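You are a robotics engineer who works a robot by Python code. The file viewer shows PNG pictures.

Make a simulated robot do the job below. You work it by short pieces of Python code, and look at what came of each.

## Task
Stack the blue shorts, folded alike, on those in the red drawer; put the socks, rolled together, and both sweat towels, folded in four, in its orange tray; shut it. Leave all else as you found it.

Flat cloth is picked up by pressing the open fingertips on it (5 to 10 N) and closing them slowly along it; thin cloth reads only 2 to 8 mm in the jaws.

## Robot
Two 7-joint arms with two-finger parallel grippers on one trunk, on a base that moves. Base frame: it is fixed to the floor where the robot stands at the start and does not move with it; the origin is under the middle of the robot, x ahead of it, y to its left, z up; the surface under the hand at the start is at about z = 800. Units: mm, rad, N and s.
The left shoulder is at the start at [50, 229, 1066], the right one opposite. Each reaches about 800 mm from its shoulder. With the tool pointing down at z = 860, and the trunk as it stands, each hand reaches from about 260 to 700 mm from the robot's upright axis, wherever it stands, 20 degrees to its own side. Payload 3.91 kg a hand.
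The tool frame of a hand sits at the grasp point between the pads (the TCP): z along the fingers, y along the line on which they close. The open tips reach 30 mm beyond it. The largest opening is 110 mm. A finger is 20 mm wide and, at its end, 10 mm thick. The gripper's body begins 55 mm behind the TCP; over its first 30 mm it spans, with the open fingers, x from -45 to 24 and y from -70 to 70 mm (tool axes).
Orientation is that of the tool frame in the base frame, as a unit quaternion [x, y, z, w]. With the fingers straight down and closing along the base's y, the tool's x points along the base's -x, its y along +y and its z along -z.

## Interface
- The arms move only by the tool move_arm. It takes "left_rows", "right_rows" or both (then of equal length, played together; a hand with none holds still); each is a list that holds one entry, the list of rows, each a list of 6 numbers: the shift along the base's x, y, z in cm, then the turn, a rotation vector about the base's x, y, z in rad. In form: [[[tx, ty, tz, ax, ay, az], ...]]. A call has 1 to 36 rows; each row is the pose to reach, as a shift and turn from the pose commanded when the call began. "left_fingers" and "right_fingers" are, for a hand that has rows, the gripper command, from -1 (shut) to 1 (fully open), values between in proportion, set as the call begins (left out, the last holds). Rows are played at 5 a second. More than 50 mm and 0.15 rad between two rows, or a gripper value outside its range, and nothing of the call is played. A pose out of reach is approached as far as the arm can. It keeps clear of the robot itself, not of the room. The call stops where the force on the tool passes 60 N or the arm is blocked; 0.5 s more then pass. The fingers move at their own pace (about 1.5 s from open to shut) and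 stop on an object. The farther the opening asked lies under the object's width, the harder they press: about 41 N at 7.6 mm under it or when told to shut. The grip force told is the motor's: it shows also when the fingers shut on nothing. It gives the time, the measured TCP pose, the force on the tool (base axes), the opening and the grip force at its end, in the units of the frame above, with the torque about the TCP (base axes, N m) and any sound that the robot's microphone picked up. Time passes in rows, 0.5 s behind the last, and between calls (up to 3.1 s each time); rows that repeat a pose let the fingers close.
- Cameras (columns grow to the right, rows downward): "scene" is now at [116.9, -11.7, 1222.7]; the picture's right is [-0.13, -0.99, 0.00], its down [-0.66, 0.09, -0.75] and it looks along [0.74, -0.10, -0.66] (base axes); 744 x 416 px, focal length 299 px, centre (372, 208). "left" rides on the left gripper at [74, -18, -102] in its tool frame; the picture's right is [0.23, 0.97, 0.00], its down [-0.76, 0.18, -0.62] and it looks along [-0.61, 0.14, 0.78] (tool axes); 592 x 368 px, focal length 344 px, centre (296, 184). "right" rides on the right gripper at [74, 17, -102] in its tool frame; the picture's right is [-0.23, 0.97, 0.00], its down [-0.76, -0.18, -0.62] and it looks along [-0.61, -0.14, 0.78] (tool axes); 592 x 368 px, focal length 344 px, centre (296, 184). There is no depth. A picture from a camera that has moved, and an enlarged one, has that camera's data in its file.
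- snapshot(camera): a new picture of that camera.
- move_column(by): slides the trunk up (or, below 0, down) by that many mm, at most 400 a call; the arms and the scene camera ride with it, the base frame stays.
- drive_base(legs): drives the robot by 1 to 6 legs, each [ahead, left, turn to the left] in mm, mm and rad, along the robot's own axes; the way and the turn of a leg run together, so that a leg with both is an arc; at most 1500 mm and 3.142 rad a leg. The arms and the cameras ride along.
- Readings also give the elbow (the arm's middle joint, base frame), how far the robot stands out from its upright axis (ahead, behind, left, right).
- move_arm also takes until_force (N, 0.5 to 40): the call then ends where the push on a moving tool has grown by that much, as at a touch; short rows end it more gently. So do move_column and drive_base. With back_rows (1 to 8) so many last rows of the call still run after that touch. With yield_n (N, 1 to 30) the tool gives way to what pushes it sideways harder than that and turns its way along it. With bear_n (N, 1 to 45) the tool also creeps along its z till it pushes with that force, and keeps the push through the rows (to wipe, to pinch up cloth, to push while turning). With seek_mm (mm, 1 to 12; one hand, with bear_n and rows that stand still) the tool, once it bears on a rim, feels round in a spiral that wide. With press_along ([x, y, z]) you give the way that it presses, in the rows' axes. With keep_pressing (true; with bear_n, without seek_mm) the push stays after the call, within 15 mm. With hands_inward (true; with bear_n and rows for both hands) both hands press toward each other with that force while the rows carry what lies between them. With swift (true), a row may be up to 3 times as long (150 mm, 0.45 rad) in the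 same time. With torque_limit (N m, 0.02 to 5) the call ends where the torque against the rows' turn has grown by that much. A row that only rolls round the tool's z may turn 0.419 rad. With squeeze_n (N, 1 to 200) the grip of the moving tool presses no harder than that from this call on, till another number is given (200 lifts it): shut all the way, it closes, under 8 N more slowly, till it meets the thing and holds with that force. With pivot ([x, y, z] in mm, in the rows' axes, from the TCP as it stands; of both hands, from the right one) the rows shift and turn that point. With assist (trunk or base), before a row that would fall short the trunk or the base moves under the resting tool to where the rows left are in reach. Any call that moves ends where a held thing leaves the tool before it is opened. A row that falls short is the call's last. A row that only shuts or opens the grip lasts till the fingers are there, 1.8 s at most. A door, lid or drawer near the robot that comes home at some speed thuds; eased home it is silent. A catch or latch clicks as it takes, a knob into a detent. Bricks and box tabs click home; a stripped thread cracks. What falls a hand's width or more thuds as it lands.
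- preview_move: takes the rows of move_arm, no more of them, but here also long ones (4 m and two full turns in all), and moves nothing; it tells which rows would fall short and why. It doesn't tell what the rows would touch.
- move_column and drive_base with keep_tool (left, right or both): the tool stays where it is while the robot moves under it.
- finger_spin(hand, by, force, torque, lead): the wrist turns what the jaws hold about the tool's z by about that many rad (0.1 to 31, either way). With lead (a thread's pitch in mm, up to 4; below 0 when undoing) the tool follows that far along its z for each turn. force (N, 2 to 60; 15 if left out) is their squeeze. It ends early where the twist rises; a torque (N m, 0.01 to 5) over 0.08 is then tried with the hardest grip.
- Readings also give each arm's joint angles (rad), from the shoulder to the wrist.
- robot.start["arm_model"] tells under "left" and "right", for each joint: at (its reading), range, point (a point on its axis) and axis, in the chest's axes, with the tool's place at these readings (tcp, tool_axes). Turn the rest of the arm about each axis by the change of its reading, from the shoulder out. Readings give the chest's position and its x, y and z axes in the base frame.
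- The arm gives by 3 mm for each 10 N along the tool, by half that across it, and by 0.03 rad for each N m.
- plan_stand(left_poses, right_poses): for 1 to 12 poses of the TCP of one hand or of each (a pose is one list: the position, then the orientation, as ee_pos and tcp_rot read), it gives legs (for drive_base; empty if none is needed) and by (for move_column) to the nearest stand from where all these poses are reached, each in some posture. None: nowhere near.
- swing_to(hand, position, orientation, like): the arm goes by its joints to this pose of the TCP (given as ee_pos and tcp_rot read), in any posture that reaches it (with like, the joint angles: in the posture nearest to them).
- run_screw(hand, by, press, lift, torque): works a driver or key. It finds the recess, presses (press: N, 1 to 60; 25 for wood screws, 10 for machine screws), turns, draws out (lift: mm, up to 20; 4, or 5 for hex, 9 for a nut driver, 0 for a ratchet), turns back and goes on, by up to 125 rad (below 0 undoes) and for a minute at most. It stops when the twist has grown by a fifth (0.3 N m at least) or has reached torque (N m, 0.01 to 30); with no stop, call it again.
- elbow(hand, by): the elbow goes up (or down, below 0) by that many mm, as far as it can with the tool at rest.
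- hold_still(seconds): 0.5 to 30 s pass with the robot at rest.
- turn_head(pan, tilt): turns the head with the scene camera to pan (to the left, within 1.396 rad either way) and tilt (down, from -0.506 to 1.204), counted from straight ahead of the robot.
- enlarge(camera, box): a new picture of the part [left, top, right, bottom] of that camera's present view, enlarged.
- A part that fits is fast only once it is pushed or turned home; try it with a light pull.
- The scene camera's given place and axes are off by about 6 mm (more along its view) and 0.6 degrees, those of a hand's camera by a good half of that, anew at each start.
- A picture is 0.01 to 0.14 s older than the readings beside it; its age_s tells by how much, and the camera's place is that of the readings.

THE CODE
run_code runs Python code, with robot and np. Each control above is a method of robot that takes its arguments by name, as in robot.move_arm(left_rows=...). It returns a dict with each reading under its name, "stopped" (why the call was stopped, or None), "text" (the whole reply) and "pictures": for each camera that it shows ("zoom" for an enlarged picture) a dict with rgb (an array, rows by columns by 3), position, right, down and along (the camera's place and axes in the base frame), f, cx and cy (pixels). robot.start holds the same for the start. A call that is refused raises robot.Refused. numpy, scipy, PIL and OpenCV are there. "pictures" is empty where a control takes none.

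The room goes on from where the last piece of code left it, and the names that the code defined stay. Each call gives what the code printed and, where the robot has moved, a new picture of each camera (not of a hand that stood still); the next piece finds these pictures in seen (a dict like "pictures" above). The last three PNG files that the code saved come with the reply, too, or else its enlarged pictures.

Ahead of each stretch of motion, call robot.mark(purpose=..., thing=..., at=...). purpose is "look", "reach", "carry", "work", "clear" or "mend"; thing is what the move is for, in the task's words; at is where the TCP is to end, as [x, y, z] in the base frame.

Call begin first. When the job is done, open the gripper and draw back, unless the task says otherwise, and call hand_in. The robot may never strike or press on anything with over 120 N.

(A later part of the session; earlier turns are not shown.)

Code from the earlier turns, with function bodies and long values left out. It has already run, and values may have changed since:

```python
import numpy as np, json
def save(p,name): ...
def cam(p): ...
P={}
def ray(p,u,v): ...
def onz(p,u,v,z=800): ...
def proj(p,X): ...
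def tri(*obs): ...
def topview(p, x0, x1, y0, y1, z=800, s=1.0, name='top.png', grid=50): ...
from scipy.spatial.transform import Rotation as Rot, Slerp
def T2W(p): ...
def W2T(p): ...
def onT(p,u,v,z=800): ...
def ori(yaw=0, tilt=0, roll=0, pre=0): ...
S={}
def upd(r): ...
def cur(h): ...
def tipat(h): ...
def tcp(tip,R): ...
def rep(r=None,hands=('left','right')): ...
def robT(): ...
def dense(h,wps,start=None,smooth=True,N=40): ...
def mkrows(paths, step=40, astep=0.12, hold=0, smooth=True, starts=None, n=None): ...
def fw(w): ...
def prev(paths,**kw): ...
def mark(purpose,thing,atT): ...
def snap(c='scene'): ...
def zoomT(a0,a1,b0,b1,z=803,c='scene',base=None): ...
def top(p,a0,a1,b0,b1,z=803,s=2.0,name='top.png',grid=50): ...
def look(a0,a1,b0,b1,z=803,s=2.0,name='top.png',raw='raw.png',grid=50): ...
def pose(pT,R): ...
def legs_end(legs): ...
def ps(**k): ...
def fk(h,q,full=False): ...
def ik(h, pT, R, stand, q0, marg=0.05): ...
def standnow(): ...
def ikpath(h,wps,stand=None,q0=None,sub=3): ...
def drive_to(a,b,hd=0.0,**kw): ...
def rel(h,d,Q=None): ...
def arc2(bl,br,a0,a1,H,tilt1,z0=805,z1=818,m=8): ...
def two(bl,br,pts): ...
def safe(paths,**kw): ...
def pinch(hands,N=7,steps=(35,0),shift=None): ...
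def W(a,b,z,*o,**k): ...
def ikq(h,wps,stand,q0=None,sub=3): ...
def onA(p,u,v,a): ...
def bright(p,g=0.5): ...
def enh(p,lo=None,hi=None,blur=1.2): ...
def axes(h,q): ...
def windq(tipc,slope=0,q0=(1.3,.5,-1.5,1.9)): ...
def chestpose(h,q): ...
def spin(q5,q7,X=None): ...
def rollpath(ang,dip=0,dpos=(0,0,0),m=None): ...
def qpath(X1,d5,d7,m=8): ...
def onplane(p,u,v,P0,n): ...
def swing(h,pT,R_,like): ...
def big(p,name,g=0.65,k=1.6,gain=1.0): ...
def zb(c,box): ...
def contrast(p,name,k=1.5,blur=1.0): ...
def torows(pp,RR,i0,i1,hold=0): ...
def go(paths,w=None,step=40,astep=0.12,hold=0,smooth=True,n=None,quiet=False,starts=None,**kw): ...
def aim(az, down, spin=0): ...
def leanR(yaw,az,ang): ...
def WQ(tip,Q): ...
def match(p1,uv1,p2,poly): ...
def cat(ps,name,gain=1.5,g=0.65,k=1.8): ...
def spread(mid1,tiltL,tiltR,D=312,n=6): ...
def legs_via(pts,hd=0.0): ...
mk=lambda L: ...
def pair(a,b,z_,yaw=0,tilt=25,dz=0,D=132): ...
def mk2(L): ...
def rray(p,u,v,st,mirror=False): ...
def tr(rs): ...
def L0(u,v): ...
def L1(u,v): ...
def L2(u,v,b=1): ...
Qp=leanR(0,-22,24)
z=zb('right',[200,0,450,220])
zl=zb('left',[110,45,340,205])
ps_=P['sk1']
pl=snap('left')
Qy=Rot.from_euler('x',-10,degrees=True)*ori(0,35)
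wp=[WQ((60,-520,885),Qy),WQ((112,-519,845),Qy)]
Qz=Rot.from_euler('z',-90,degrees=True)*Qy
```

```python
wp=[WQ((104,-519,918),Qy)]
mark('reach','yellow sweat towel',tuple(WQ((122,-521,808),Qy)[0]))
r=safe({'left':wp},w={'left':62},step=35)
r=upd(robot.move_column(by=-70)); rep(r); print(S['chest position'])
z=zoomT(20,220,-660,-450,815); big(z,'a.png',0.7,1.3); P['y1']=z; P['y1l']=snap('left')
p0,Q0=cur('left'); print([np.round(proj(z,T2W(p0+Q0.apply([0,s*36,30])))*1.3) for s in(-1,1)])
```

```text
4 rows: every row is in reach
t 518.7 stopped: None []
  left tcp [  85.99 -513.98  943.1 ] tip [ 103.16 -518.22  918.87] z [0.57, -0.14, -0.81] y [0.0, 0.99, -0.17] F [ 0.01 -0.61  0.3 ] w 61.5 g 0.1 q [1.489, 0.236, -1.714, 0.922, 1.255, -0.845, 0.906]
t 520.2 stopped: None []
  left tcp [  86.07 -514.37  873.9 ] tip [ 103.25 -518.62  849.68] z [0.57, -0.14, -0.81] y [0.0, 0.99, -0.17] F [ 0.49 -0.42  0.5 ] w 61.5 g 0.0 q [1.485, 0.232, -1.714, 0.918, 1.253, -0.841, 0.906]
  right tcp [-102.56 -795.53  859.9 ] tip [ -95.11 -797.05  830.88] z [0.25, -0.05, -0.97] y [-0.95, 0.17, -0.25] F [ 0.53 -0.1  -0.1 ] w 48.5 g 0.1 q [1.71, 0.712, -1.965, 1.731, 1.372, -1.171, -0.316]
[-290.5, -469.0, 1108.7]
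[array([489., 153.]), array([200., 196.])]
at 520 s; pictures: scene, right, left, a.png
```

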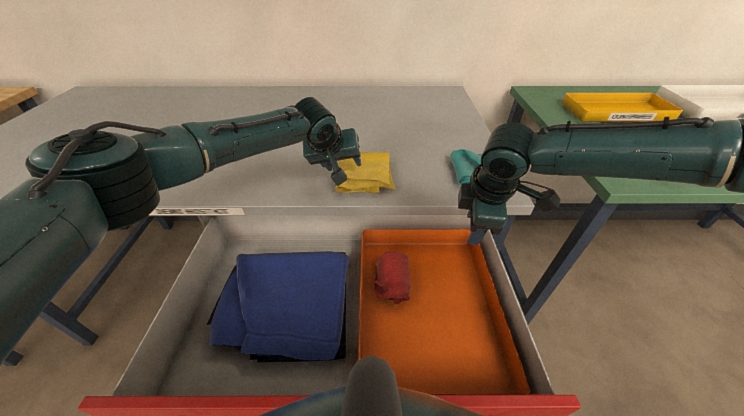

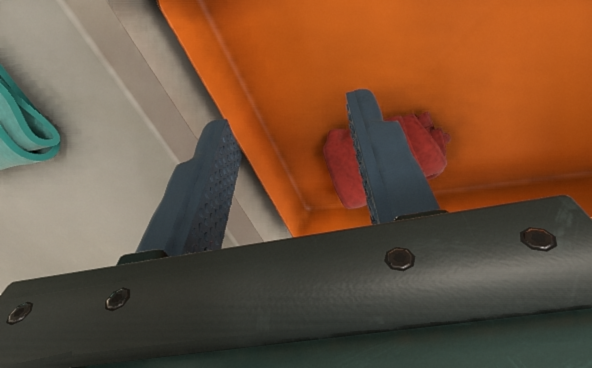

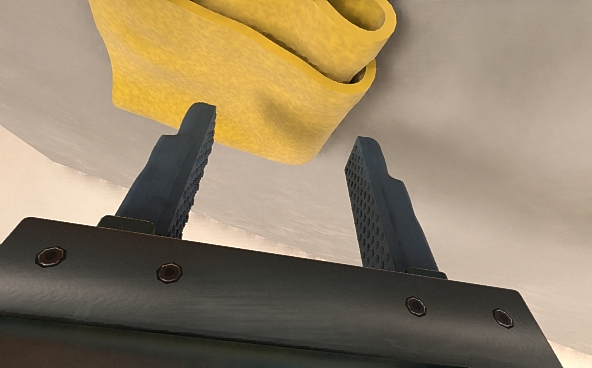

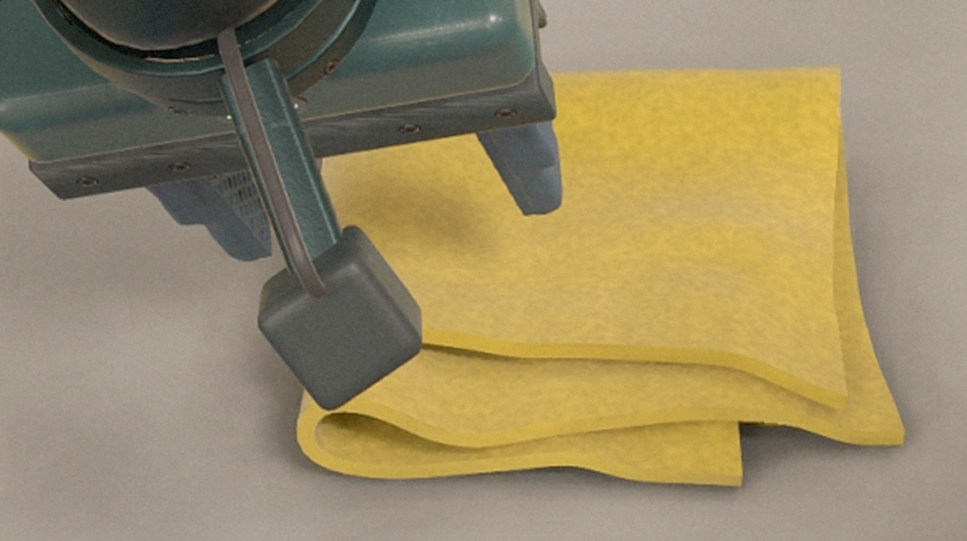

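```python
r=go({'left':[WQ((120,-515,822),Qy)]},step=12,quiet=True)
r=go({'left':[WQ((121,-516,816),Qy)]},step=6,hold=6,bear_n=8,press_along=[0,0,-1])
z=zoomT(20,220,-660,-450,815); big(z,'a.png',0.7,1.3)
```

```text
t 523.1 stopped: None []
  left tcp [ 104.62 -510.24  837.6 ] tip [ 121.92 -514.39  813.44] z [0.58, -0.14, -0.81] y [-0.01, 0.98, -0.17] F [-2.58  1.24  7.7 ] w 61.5 g 0.5 q [1.4, 0.136, -1.679, 0.688, 1.285, -0.768, 0.771]
at 523 s; pictures: scene, left, a.png
```

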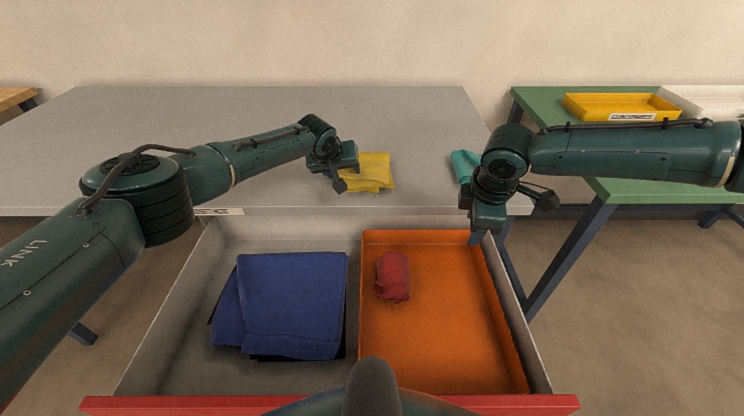

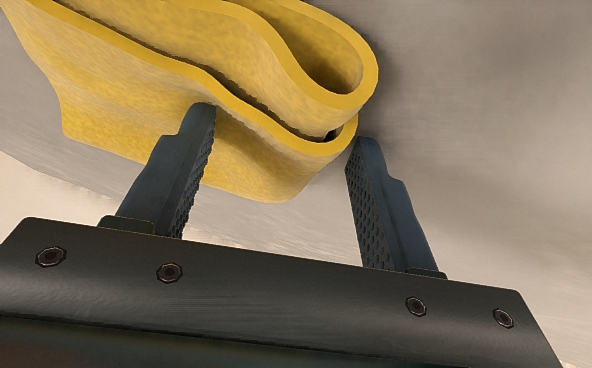

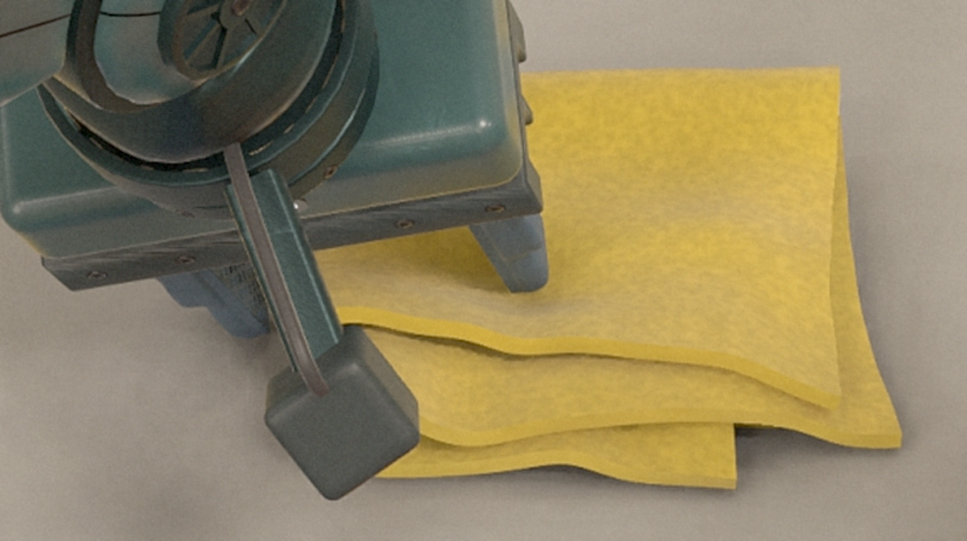

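```python
r=go({'left':[rel('left',[0,0,0])]},w={'left':36},n=1,hold=2,bear_n=7,press_along=[0,0,-1])
z1=zb('left',[130,0,450,220]); big(z1,'b.png',0.7,1.2)
r=go({'left':[rel('left',[0,0,0])]},w={'left':0},n=1,hold=3,bear_n=7,press_along=[0,0,-1])
z=zoomT(20,220,-660,-450,815); big(z,'a.png',0.7,1.3)
```

```text
t 524.3 stopped: None []
  left tcp [ 104.7  -512.26  836.8 ] tip [ 122.14 -516.76  812.81] z [0.58, -0.15, -0.8] y [-0.0, 0.98, -0.19] F [ 1.06 -1.83  6.3 ] w 36.0 g 2.0 q [1.396, 0.14, -1.676, 0.695, 1.285, -0.756, 0.773]
t 525.9 stopped: None []
  left tcp [ 104.59 -513.81  840.3 ] tip [ 122.13 -518.5   816.42] z [0.58, -0.16, -0.8] y [0.0, 0.98, -0.19] F [ 0.87 -2.99  8.3 ] w 13.0 g 40.0 q [1.4, 0.147, -1.672, 0.709, 1.279, -0.754, 0.778]
at 526 s; pictures: scene, left, b.png, a.png
```

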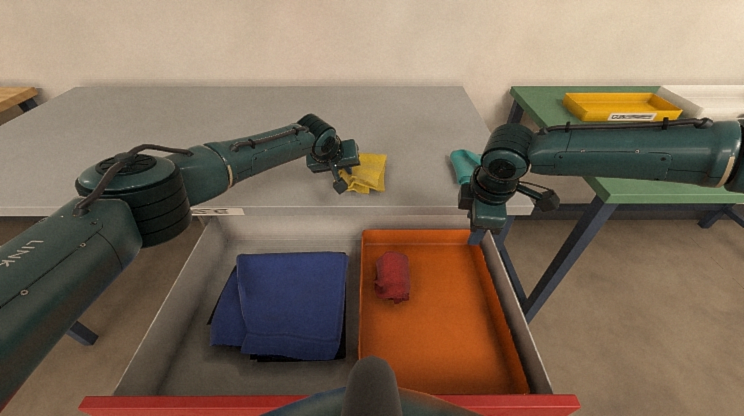

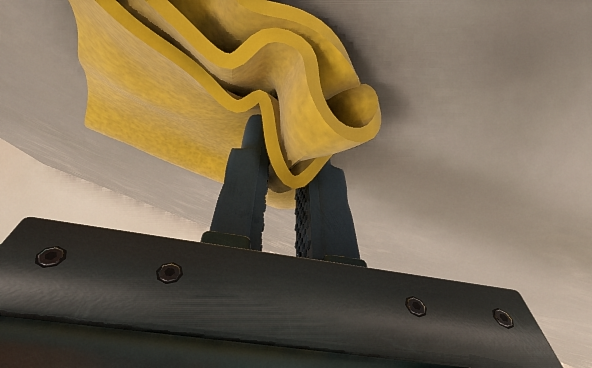

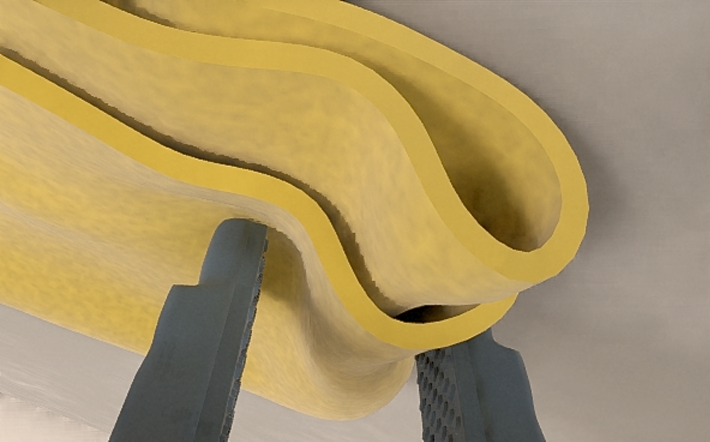

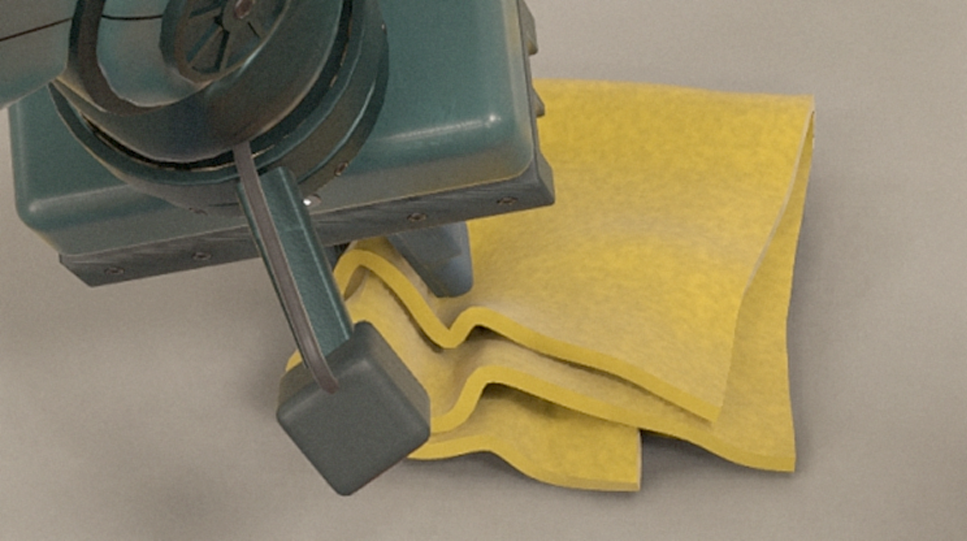

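```python
mark('carry','yellow sweat towel',(-190,-660,670))
Rz=lambda d:Rot.from_euler('z',d,degrees=True)
wp=[WQ((118,-524,850),Qy),WQ((85,-560,945),Rz(-8)*Qy)]
r=safe({'left':wp},step=[16,30])
z=zb('scene',[300,100,430,210]); big(z,'a.png',0.7,1.3)
```

```text
6 rows: every row is in reach
t 527.6 stopped: None []
  left tcp [  67.72 -550.21  964.6 ] tip [  83.97 -556.25  940.11] z [0.54, -0.2, -0.82] y [0.12, 0.98, -0.16] F [ 0.14 -0.18  0.  ] w 12.2 g 37.8 q [1.614, 0.234, -1.614, 1.018, 1.339, -1.012, 0.791]
at 528 s; pictures: scene, left, a.png
```

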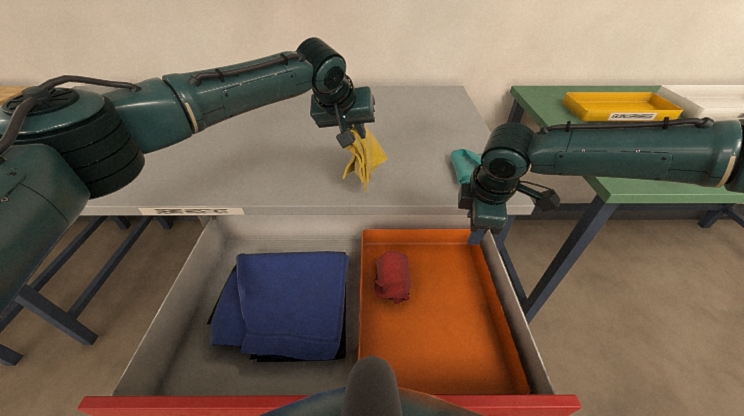

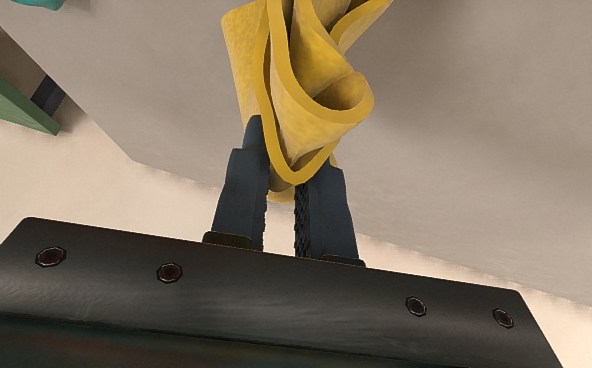

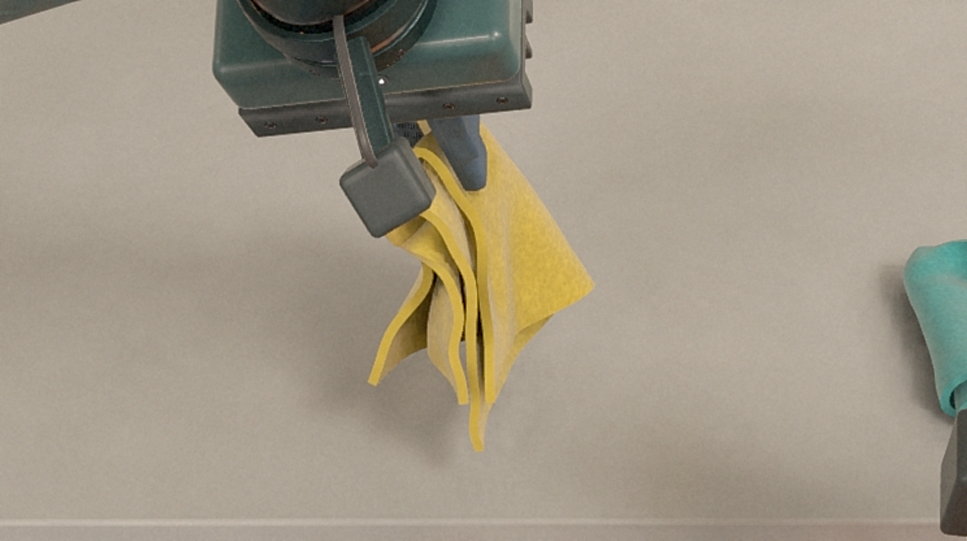

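```python
def QY(tilt,roll,yaw=0): return Rz(yaw)*Rot.from_euler('x',-roll,degrees=True)*ori(0,tilt)
pa={'left':[WQ((-90,-640,915),QY(24,22,-4)),WQ((-215,-745,850),QY(14,38)),WQ((-236,-790,775),QY(10,48))],
    'right':[WQ((-60,-860,900),ori(0,20,0,55)),WQ((0,-900,930),ori(0,26,0,25)),WQ((40,-880,930),ori(0,32,0,0))]}
lay=[WQ((-238,-745,738),QY(10,46)),WQ((-239,-690,712),QY(9,38)),WQ((-240,-640,675),QY(8,22)),WQ((-240,-606,648),QY(8,8))]
ikpath('left',[cur('left')]+pa['left']+lay); ikpath('right',[cur('right')]+pa['right'])
r=prev({'left':pa['left']+lay,'right':pa['right']+[pa['right'][-1]]*4})
```

```text
left [  68. -550.  965.] err 0.0 0.000 [1.61, 0.23, -1.61, 1.0, 1.34, -1.01, 0.78] elbow [-263. -316. 1120.]
left [-101. -629.  940.] err 0.0 0.000 [1.58, 0.36, -1.6, 1.67, 1.26, -1.07, 1.4] elbow [-273. -275. 1109.]
left [-222. -727.  873.] err 0.0 0.000 [1.32, 0.24, -1.61, 1.85, 0.96, -0.92, 1.82] elbow [-273. -313. 1031.]
left [-241. -768.  795.] err 0.0 0.000 [1.09, 0.17, -1.66, 1.68, 0.8, -0.64, 1.78] elbow [-297. -332.  964.]
left [-243. -724.  759.] err 0.0 0.000 [1.05, 0.29, -1.71, 1.72, 0.77, -0.59, 1.75] elbow [-308. -298.  956.]
left [-244. -672.  735.] err 0.0 0.000 [1.11, 0.37, -1.79, 1.77, 0.85, -0.65, 1.69] elbow [-307. -271.  972.]
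left [-244. -629.  703.] err 0.0 0.000 [1.17, 0.34, -1.88, 1.74, 0.93, -0.85, 1.66] elbow [-297. -279.  986.]
left [-244. -602.  677.] err 0.0 0.000 [1.2, 0.26, -1.95, 1.67, 0.96, -1.03, 1.65] elbow [-289. -303.  990.]
right [-102. -796.  859.] err 0.0 0.000 [1.71, 0.71, -1.96, 1.73, 1.37, -1.17, -0.32] elbow [ -325. -1013.  1134.]
right [ -70. -860.  928.] err 0.0 0.000 [1.8, 0.88, -1.88, 1.68, 1.44, -1.18, -0.12] elbow [ -363. -1052.  1149.]
right [ -13. -900.  957.] err 0.0 0.000 [1.79, 0.86, -1.83, 1.47, 1.45, -1.12, 0.22] elbow [ -358. -1047.  1149.]
right [  24. -880.  955.] err 0.0 0.000 [1.74, 0.78, -1.81, 1.38, 1.36, -1.02, 0.69] elbow [ -338. -1027.  1142.]
21 rows: every row is in reach
at 529 s; pictures: scene
```

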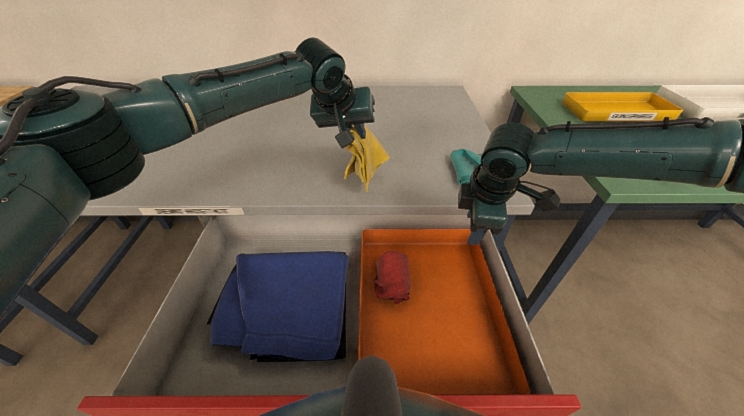

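```python
r=go(pa,step=36,astep=0.13)
z=zoomT(-340,-120,-890,-690,720); big(z,'a.png',0.7,1.3)
P['t0r']=snap('right')
```

```text
t 532.5 stopped: None []
  left tcp [-240.85 -768.31  793.9 ] tip [-235.76 -790.34  774.18] z [0.17, -0.73, -0.66] y [0.01, 0.67, -0.74] F [-0.04 -0.31  0.9 ] w 11.8 g 35.4 q [1.119, 0.173, -1.695, 1.679, 0.801, -0.613, 1.812]
  right tcp [  23.93 -880.25  955.6 ] tip [  39.76 -880.34  930.12] z [0.53, -0.0, -0.85] y [0.0, 1.0, -0.0] F [0.29 0.06 0.  ] w 48.5 g 0.0 q [1.751, 0.771, -1.824, 1.379, 1.374, -1.023, 0.696]
at 533 s; pictures: scene, right, left, a.png
```

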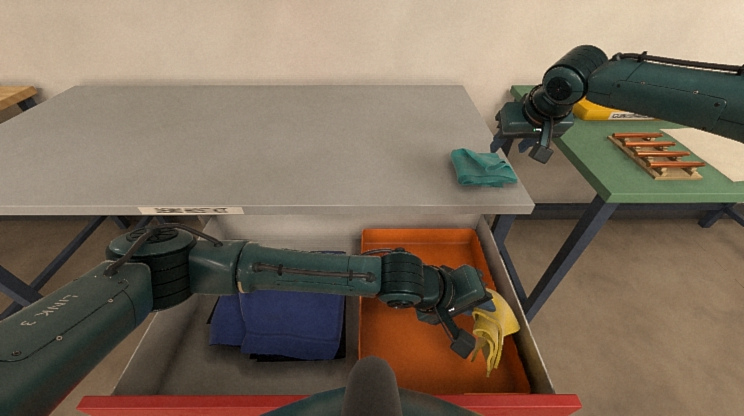

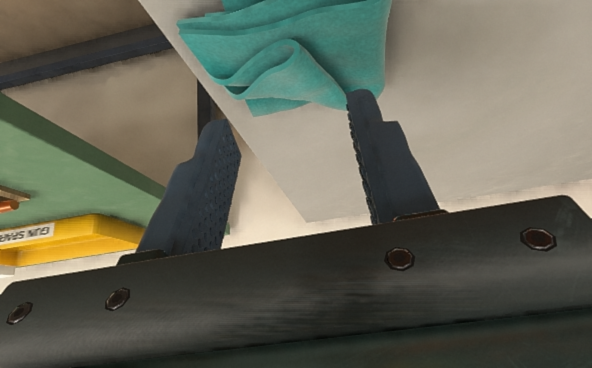

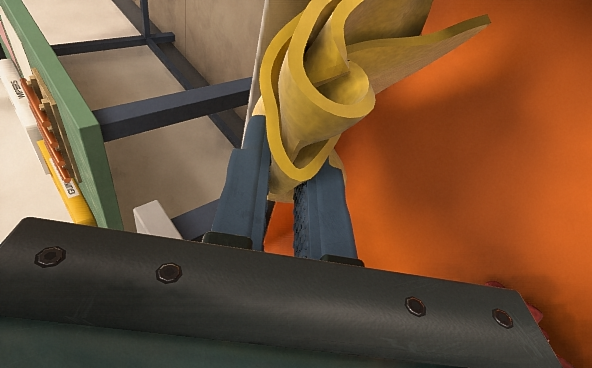

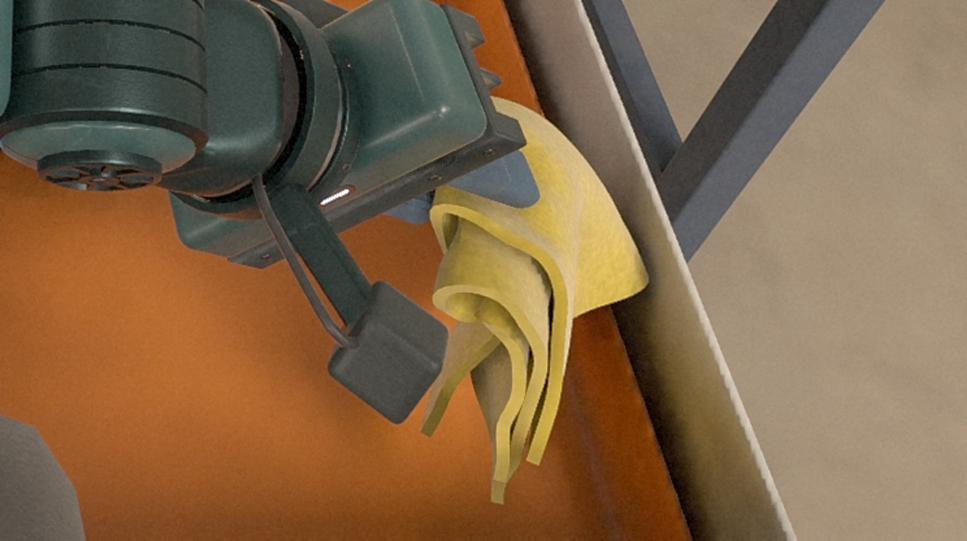

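```python
pl=snap('left')
X,e=tri((z,428/1.3,433/1.3),(pl,490,20)); print(np.round(W2T(X)),e)
X,e=tri((z,436/1.3,297/1.3),(pl,374,105)); print(np.round(W2T(X)),e)
for zz in(660,680,700): print(zz,[np.round(onT(z,u/1.3,v/1.3,zz))[:2].tolist() for u,v in[(428,433),(497,500),(535,463),(648,285)]])
```

```text
[-247. -818.  550.] [array([-3.6,  0.8]), array([-2.9, -1. ])]
[-288. -753.  795.] [array([-9.8, -6.8]), array([ -5.7, -18.7])]
660 [[-286.0, -785.0], [-312.0, -807.0], [-298.0, -826.0], [-224.0, -899.0]]
680 [[-293.0, -779.0], [-318.0, -800.0], [-305.0, -818.0], [-233.0, -889.0]]
700 [[-301.0, -773.0], [-324.0, -793.0], [-312.0, -811.0], [-243.0, -879.0]]
at 533 s; pictures: none, as the robot has not moved
```

```python
wp=[WQ((-236,-786,745),QY(10,64)),WQ((-237,-760,716),QY(10,64)),WQ((-238,-715,702),QY(10,56))]
ikpath('left',[cur('left')]+wp)
r=safe({'left':wp},step=14,astep=0.1)
z=zoomT(-340,-120,-870,-640,680); big(z,'a.png',0.7,1.3)
```

```text
left [-241. -768.  794.] err 0.0 0.000 [1.12, 0.17, -1.7, 1.67, 0.81, -0.61, 1.81] elbow [-292. -333.  970.]
left [-241. -759.  758.] err 0.0 0.000 [0.92, 0.26, -1.67, 1.58, 0.68, -0.23, 1.75] elbow [-329. -306.  919.]
left [-242. -733.  729.] err 0.0 0.000 [0.9, 0.31, -1.72, 1.56, 0.67, -0.13, 1.73] elbow [-336. -290.  916.]
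left [-243. -691.  719.] err 0.0 0.000 [0.97, 0.4, -1.78, 1.66, 0.7, -0.25, 1.73] elbow [-331. -262.  936.]
9 rows: every row is in reach
t 535.7 stopped: None []
  left tcp [-242.96 -690.64  719.2 ] tip [-237.63 -715.23  702.86] z [0.18, -0.82, -0.54] y [-0.0, 0.55, -0.83] F [ 0.03 -0.71  1.3 ] w 11.8 g 34.8 q [0.958, 0.408, -1.775, 1.663, 0.658, -0.237, 1.766]
at 536 s; pictures: scene, left, a.png
```

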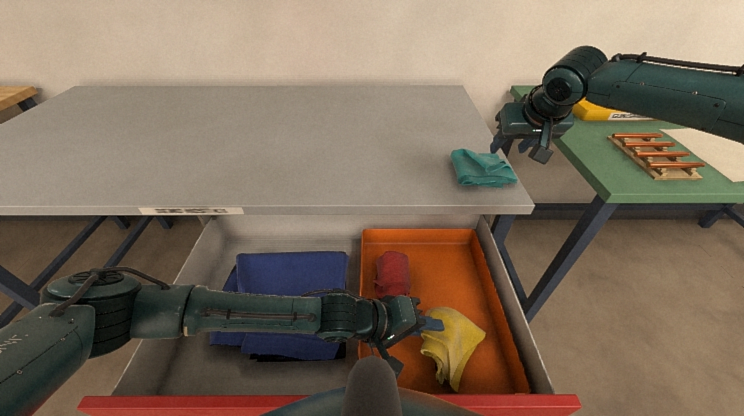

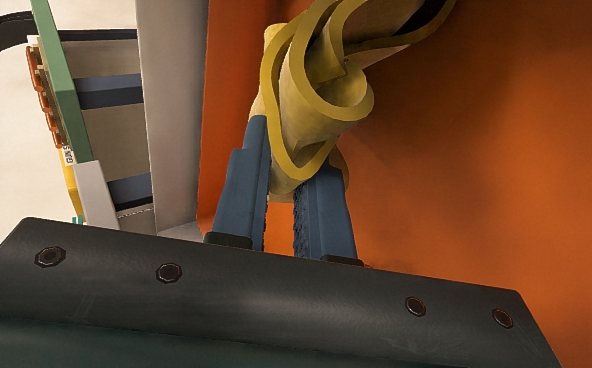

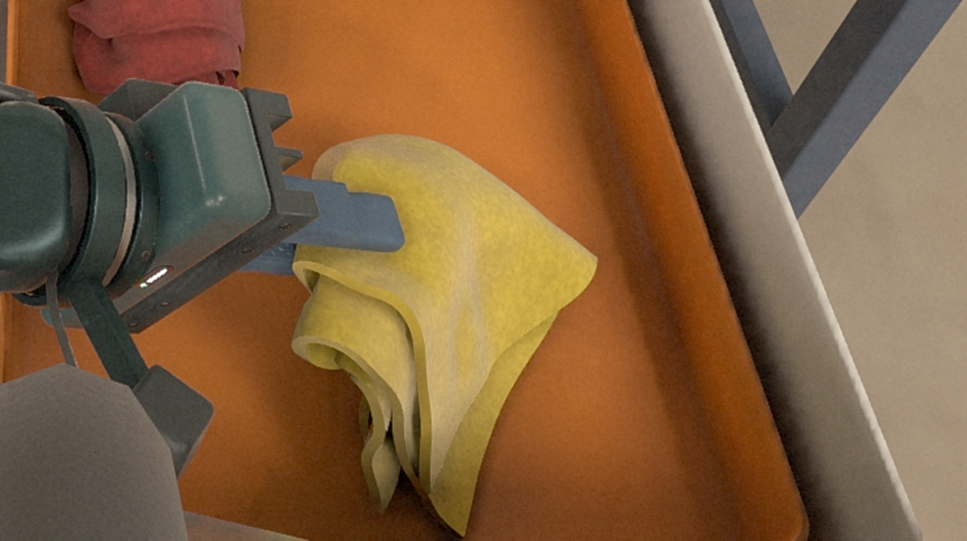

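```python
wp=[WQ((-236,-668,687),QY(11,42,5)),WQ((-235,-630,665),QY(11,24,4)),WQ((-236,-604,650),QY(11,10,0))]
r=safe({'left':wp},step=14,astep=0.1)
z=zoomT(-360,-120,-800,-560,650); big(z,'a.png',0.7,1.3)
```

```text
9 rows: every row is in reach
t 538.3 stopped: None []
  left tcp [-241.53 -599.38  679.7 ] tip [-235.71 -604.3   650.68] z [0.19, -0.16, -0.97] y [0.0, 0.99, -0.17] F [ 0.52 -0.61  2.6 ] w 11.5 g 34.6 q [1.147, 0.309, -1.895, 1.719, 0.85, -1.059, 1.679]
at 538 s; pictures: scene, left, a.png
```

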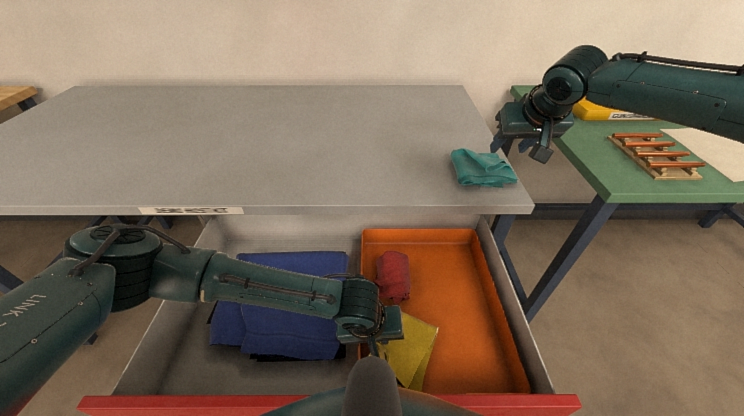

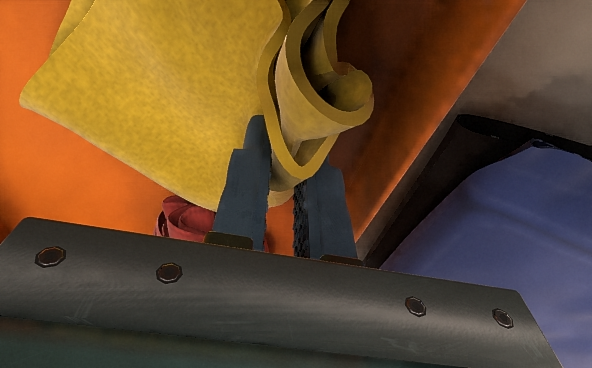

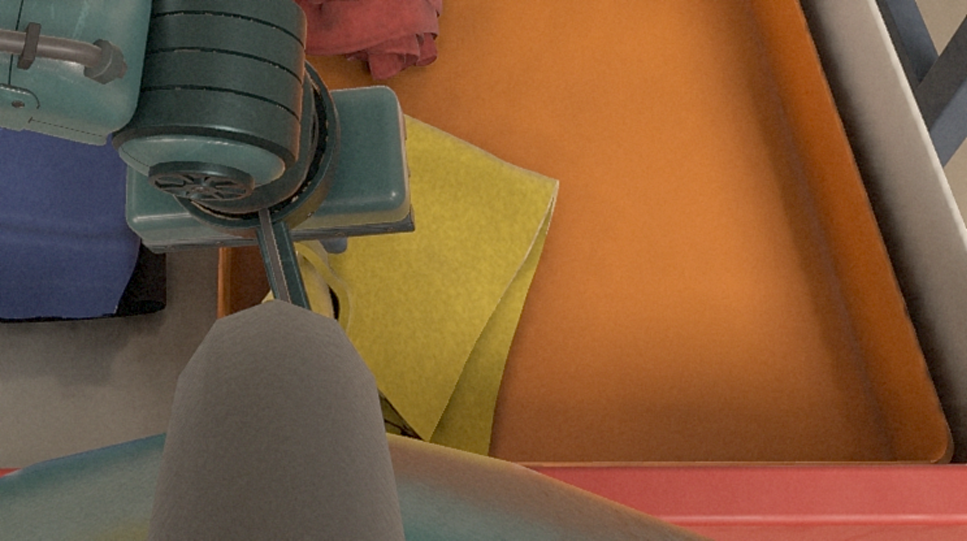

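```python
wp=[WQ((-229,-611,652),QY(15,8,24))]
r=safe({'left':wp},step=8,astep=0.09)
z=zoomT(-360,-120,-800,-560,650); big(z,'a.png',0.7,1.3)
```

```text
5 rows: every row is in reach
t 539.9 stopped: None []
  left tcp [-237.99 -610.01  679.7 ] tip [-229.34 -610.56  650.98] z [0.29, -0.02, -0.96] y [-0.4, 0.91, -0.14] F [ 0.02 -0.1   1.7 ] w 11.5 g 34.1 q [1.08, 0.208, -1.843, 1.665, 0.73, -1.286, 2.124]
at 540 s; pictures: scene, left, a.png
```

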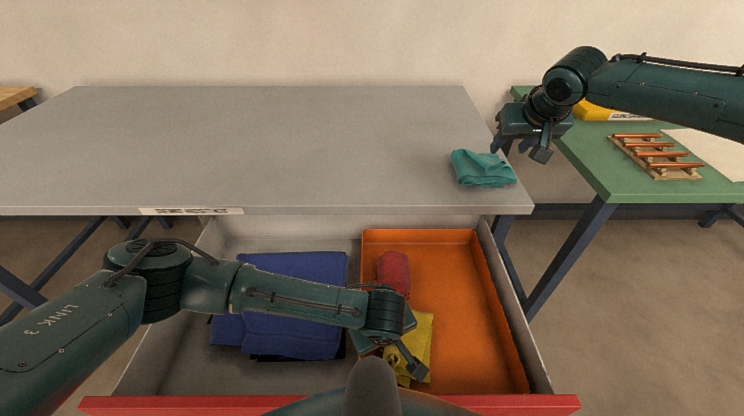

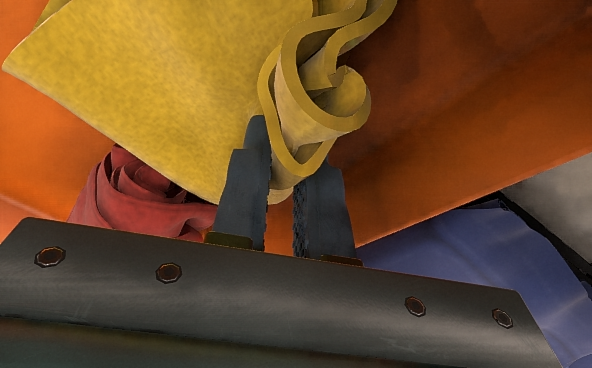

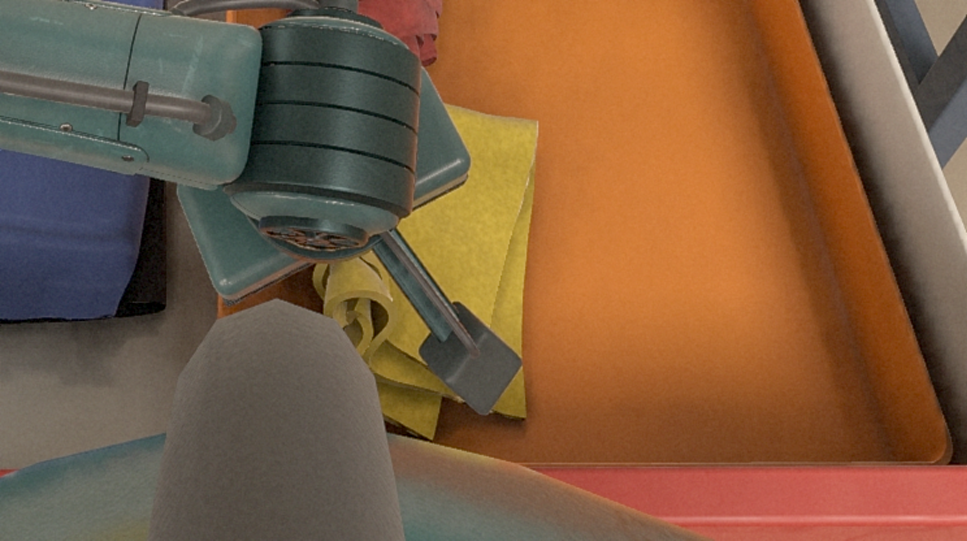

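```python
r=go({'left':[WQ((-231,-612,651),QY(15,28,12))]},step=8,astep=0.1,quiet=True)
mark('clear','yellow sweat towel',(-200,-450,860))
r=go({'left':[WQ((-231,-612,655),QY(15,28,12))]},w={'left':36},n=1,hold=1,quiet=True)
wp=[WQ((-232,-594,700),QY(14,26,10)),WQ((-215,-530,800),QY(16,18,0)),WQ((-200,-450,860),QY(20,10,-10))]
r=safe({'left':wp},step=[18,36,40])
z=zoomT(-360,-120,-800,-560,650); big(z,'a.png',0.7,1.3); P['y5']=z
top(z,-360,-120,-800,-560,640,3,'top.png',20)
```

```text
9 rows: every row is in reach
t 544.3 stopped: None []
  left tcp [-211.74 -442.99  887.3 ] tip [-202.66 -449.94  859.57] z [0.3, -0.23, -0.92] y [0.18, 0.97, -0.18] F [ 0.27 -0.36  0.5 ] w 36.2 g 0.0 q [1.696, 0.958, -1.876, 2.236, 1.243, -1.058, 1.22]
at 544 s; pictures: scene, left, a.png, top.png
```

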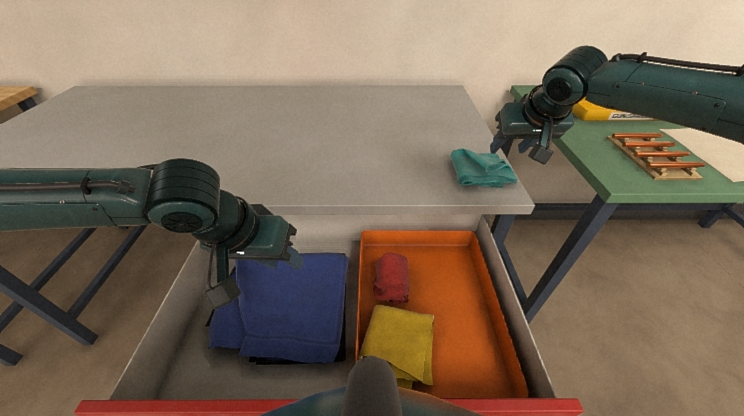

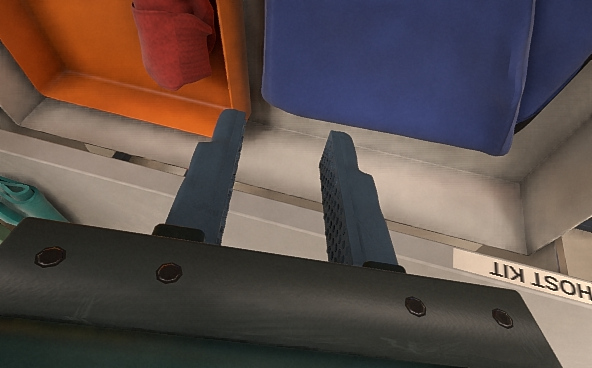

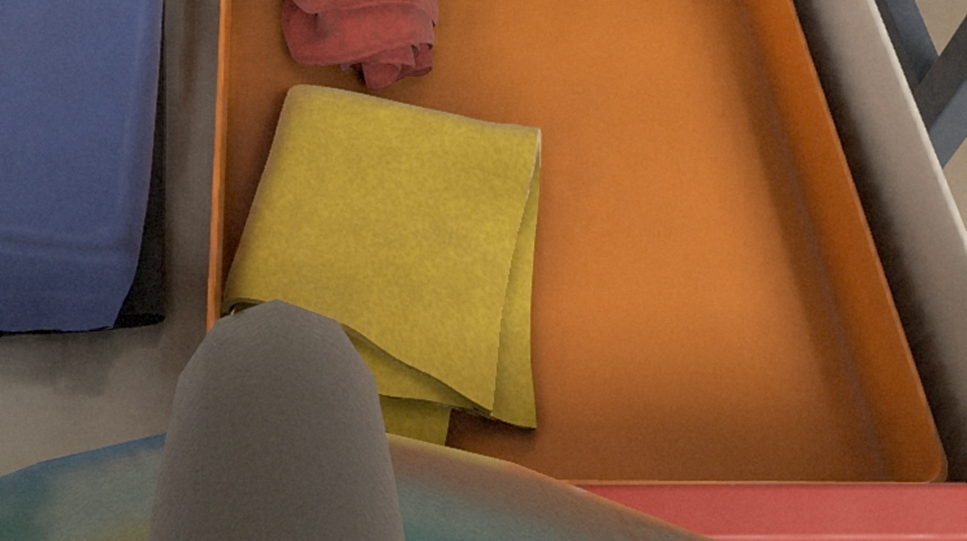

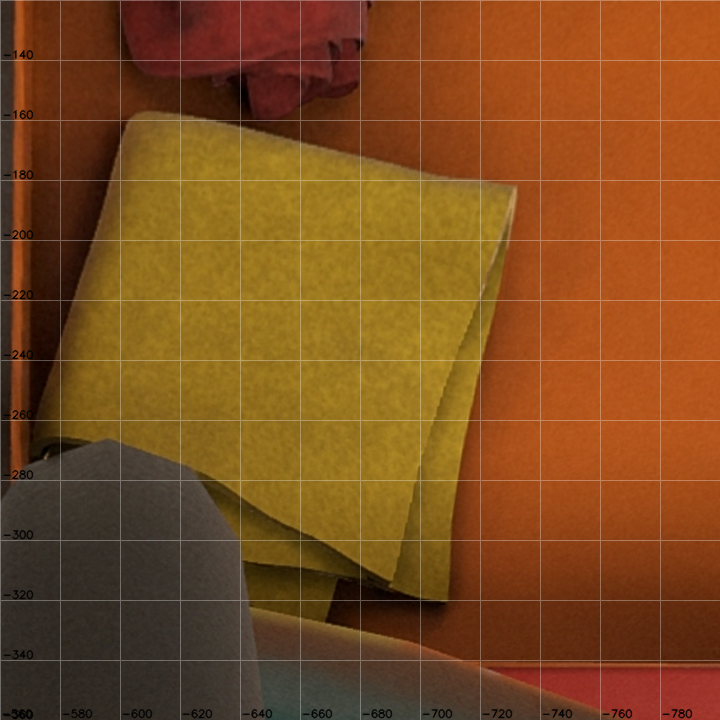

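```python
z=zoomT(30,240,-975,-790,815); big(z,'a.png',0.7,1.4); P['t1']=z
top(z,30,240,-975,-790,815,3.5,'top.png',20)
zr=zb('right',[165,0,405,150]); big(zr,'b.png',0.7,1.6); P['t1r']=zr
```

```text
at 544 s; pictures: a.png, top.png, b.png
```

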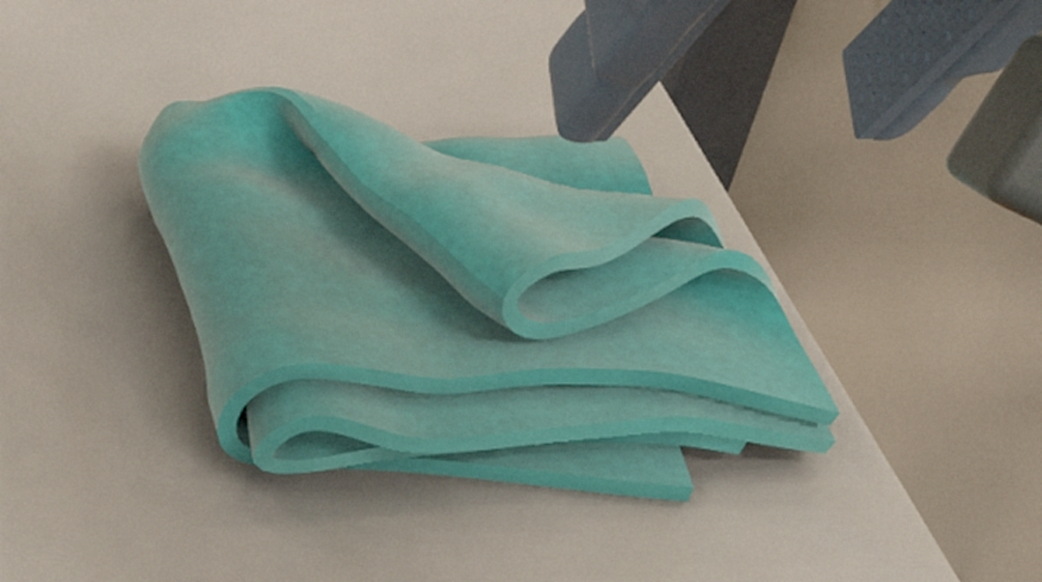

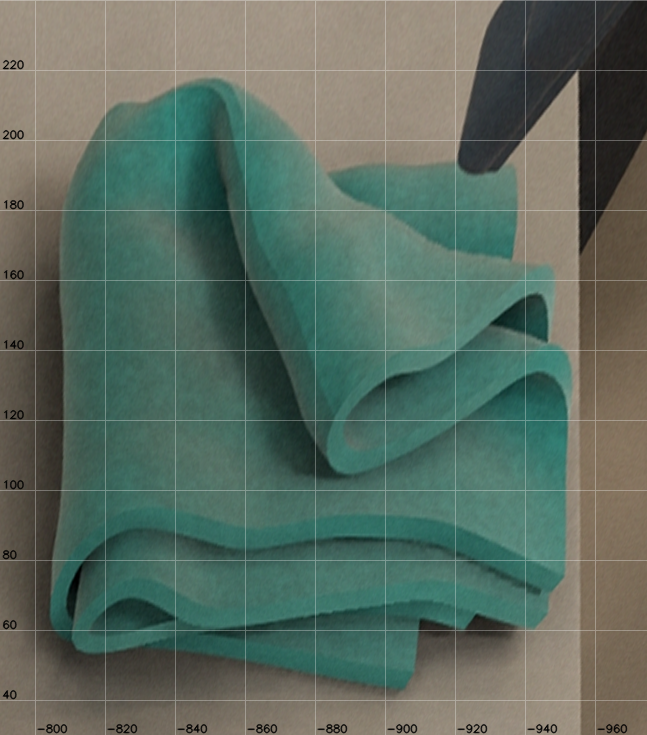

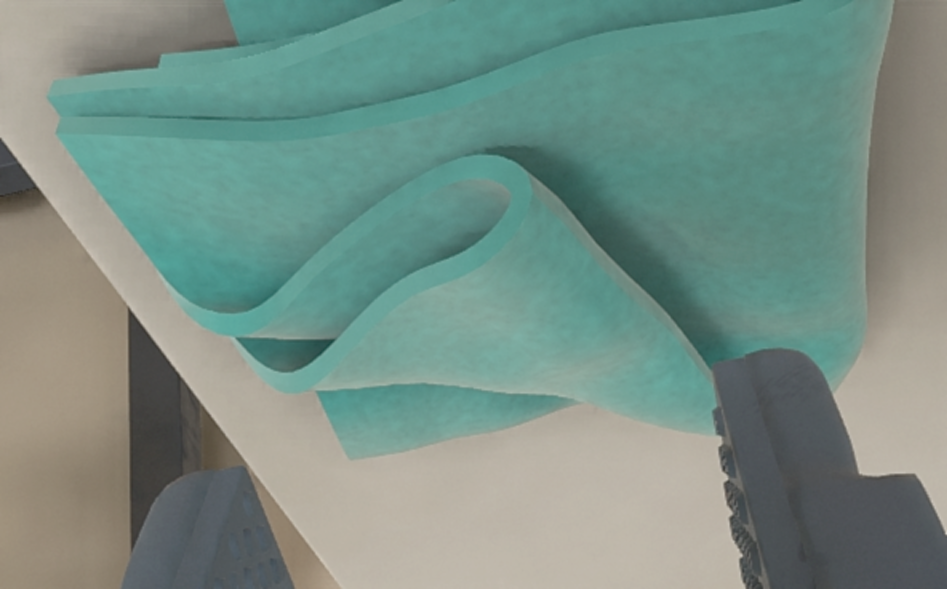

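```python
z=P['t1']; zr=P['t1r']
poly=[(u/1.6,v/1.6) for u,v in[(490,152),(530,180),(600,245),(670,315),(715,375)]]
for u,v in[(510,325),(470,290),(400,235),(340,180),(290,115)]: print(match(z,(u/1.4,v/1.4),zr,poly))
poly=[(u/1.6,v/1.6) for u,v in[(893,0),(872,130),(865,250),(862,350),(835,390)]]
for u,v in[(215,400),(185,280),(145,170)]: print('spine',match(z,(u/1.4,v/1.4),zr,poly))
X,e=tri((z,836/1.4,412/1.4),(zr,57/1.6,128/1.6)); print(np.round(W2T(X)),e)
X,e=tri((z,625/1.4,138/1.4),(zr,350/1.6,458/1.6)); print(np.round(W2T(X)),e)
p0,Q0=cur('right'); print([np.round(proj(z,T2W(p0+Q0.apply([10,s*29,30])))*1.4) for s in(-1,1)])
```

```text
(np.float64(0.36055512754639896), array([ 112.8 , -885.48,  813.1 ]))
(np.float64(0.6), array([ 122.67, -877.44,  816.78]))
(np.float64(0.223606797749979), array([ 147.7 , -867.11,  815.56]))
(np.float64(0.41231056256176607), array([ 169.87, -857.08,  817.28]))
(np.float64(3.8), array([ 193.97, -849.37,  819.6 ]))
spine (np.float64(12.70944530654269), array([ 100.46, -811.63,  805.27]))
spine (np.float64(0.7280109889280517), array([ 137.94, -812.64,  808.6 ]))
spine (np.float64(0.6082762530298219), array([ 187.4 , -812.27,  809.02]))
[  95. -965.  799.] [array([5.9, 2.7]), array([6.9, 2.4])]
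[ 215. -948.  803.] [array([ 0.6, -6.3]), array([-1.2, -5.2])]
[array([894., 111.]), array([602., 112.])]
at 544 s; pictures: none, as the robot has not moved
```

```python
Qt=QY(32,10)
wp=[WQ((90,-840,880),Qt),WQ((116,-832,838),Qt)]
rest=[WQ((122,-832,812),Qt),WQ((80,-830,945),QY(30,-10)),WQ((-100,-810,900),QY(30,20)),WQ((-92,-815,760),QY(30,55)),WQ((-86,-822,722),QY(30,58)),WQ((-85,-790,708),QY(30,52)),WQ((-85,-760,693),QY(30,38)),WQ((-85,-735,671),QY(30,22)),WQ((-85,-714,649),QY(30,6))]
ikpath('right',[cur('right')]+wp+rest)
r=prev({'right':wp+rest})
```

```text
right [  24. -881.  955.] err 0.0 0.000 [1.75, 0.77, -1.82, 1.38, 1.37, -1.02, 0.69] elbow [ -338. -1027.  1144.]
right [  74. -836.  905.] err 0.0 0.000 [1.65, 0.47, -1.89, 1.07, 1.27, -1.0, 0.71] elbow [-286. -948. 1123.]
right [ 100. -828.  863.] err 0.0 0.000 [1.54, 0.34, -1.88, 0.81, 1.3, -0.92, 0.62] elbow [-272. -910. 1092.]
right [ 106. -828.  837.] err 0.0 0.000 [1.48, 0.29, -1.87, 0.71, 1.31, -0.87, 0.57] elbow [-269. -894. 1074.]
right [  65. -835.  971.] err 0.0 0.000 [1.68, 0.61, -1.69, 1.09, 1.56, -1.02, 0.56] elbow [-305. -984. 1133.]
right [-115. -801.  924.] err 0.0 0.000 [1.8, 0.71, -1.93, 1.98, 1.04, -1.47, 1.25] elbow [ -327. -1011.  1155.]
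right [-107. -794.  775.] err 0.0 0.000 [1.47, 0.23, -2.24, 1.53, 0.78, -1.71, 1.31] elbow [-267. -879. 1063.]
right [-101. -800.  736.] err 0.0 0.000 [1.37, 0.17, -2.29, 1.37, 0.75, -1.67, 1.3] elbow [-270. -862. 1033.]
right [-100. -770.  724.] err 0.0 0.000 [1.35, 0.14, -2.24, 1.34, 0.76, -1.62, 1.32] elbow [-271. -851. 1026.]
right [-100. -744.  713.] err 0.0 0.000 [1.34, 0.19, -2.16, 1.4, 0.75, -1.47, 1.4] elbow [-273. -868. 1027.]
right [-100. -725.  695.] err 0.0 0.000 [1.31, 0.29, -2.08, 1.45, 0.71, -1.26, 1.49] elbow [-280. -895. 1020.]
right [-100. -711.  675.] err 0.0 0.000 [1.25, 0.38, -2.02, 1.47, 0.65, -1.01, 1.57] elbow [-293. -923. 1007.]
31 rows: every row is in reach
at 544 s; pictures: scene
```

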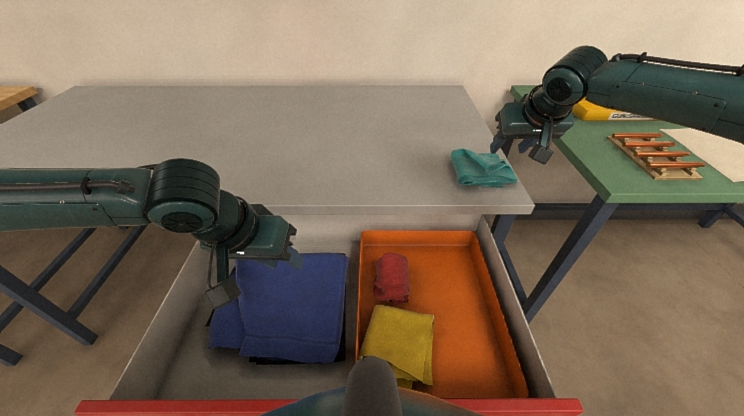

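```python
mark('reach','teal sweat towel',tuple(WQ((122,-832,812),Qt)[0]))
r=go({'right':wp},w={'right':54},step=[30,18])
z=zoomT(30,240,-975,-780,815); big(z,'a.png',0.7,1.4)
zr=zb('right',[150,0,450,220]); big(zr,'b.png',0.7,1.3)
```

```text
t 545.9 stopped: None []
  right tcp [  99.71 -826.29  863.3 ] tip [ 115.57 -830.71  838.22] z [0.53, -0.15, -0.84] y [0.0, 0.98, -0.17] F [0.18 0.14 0.2 ] w 54.5 g 0.0 q [1.552, 0.339, -1.894, 0.824, 1.309, -0.92, 0.625]
at 546 s; pictures: scene, right, a.png, b.png
```

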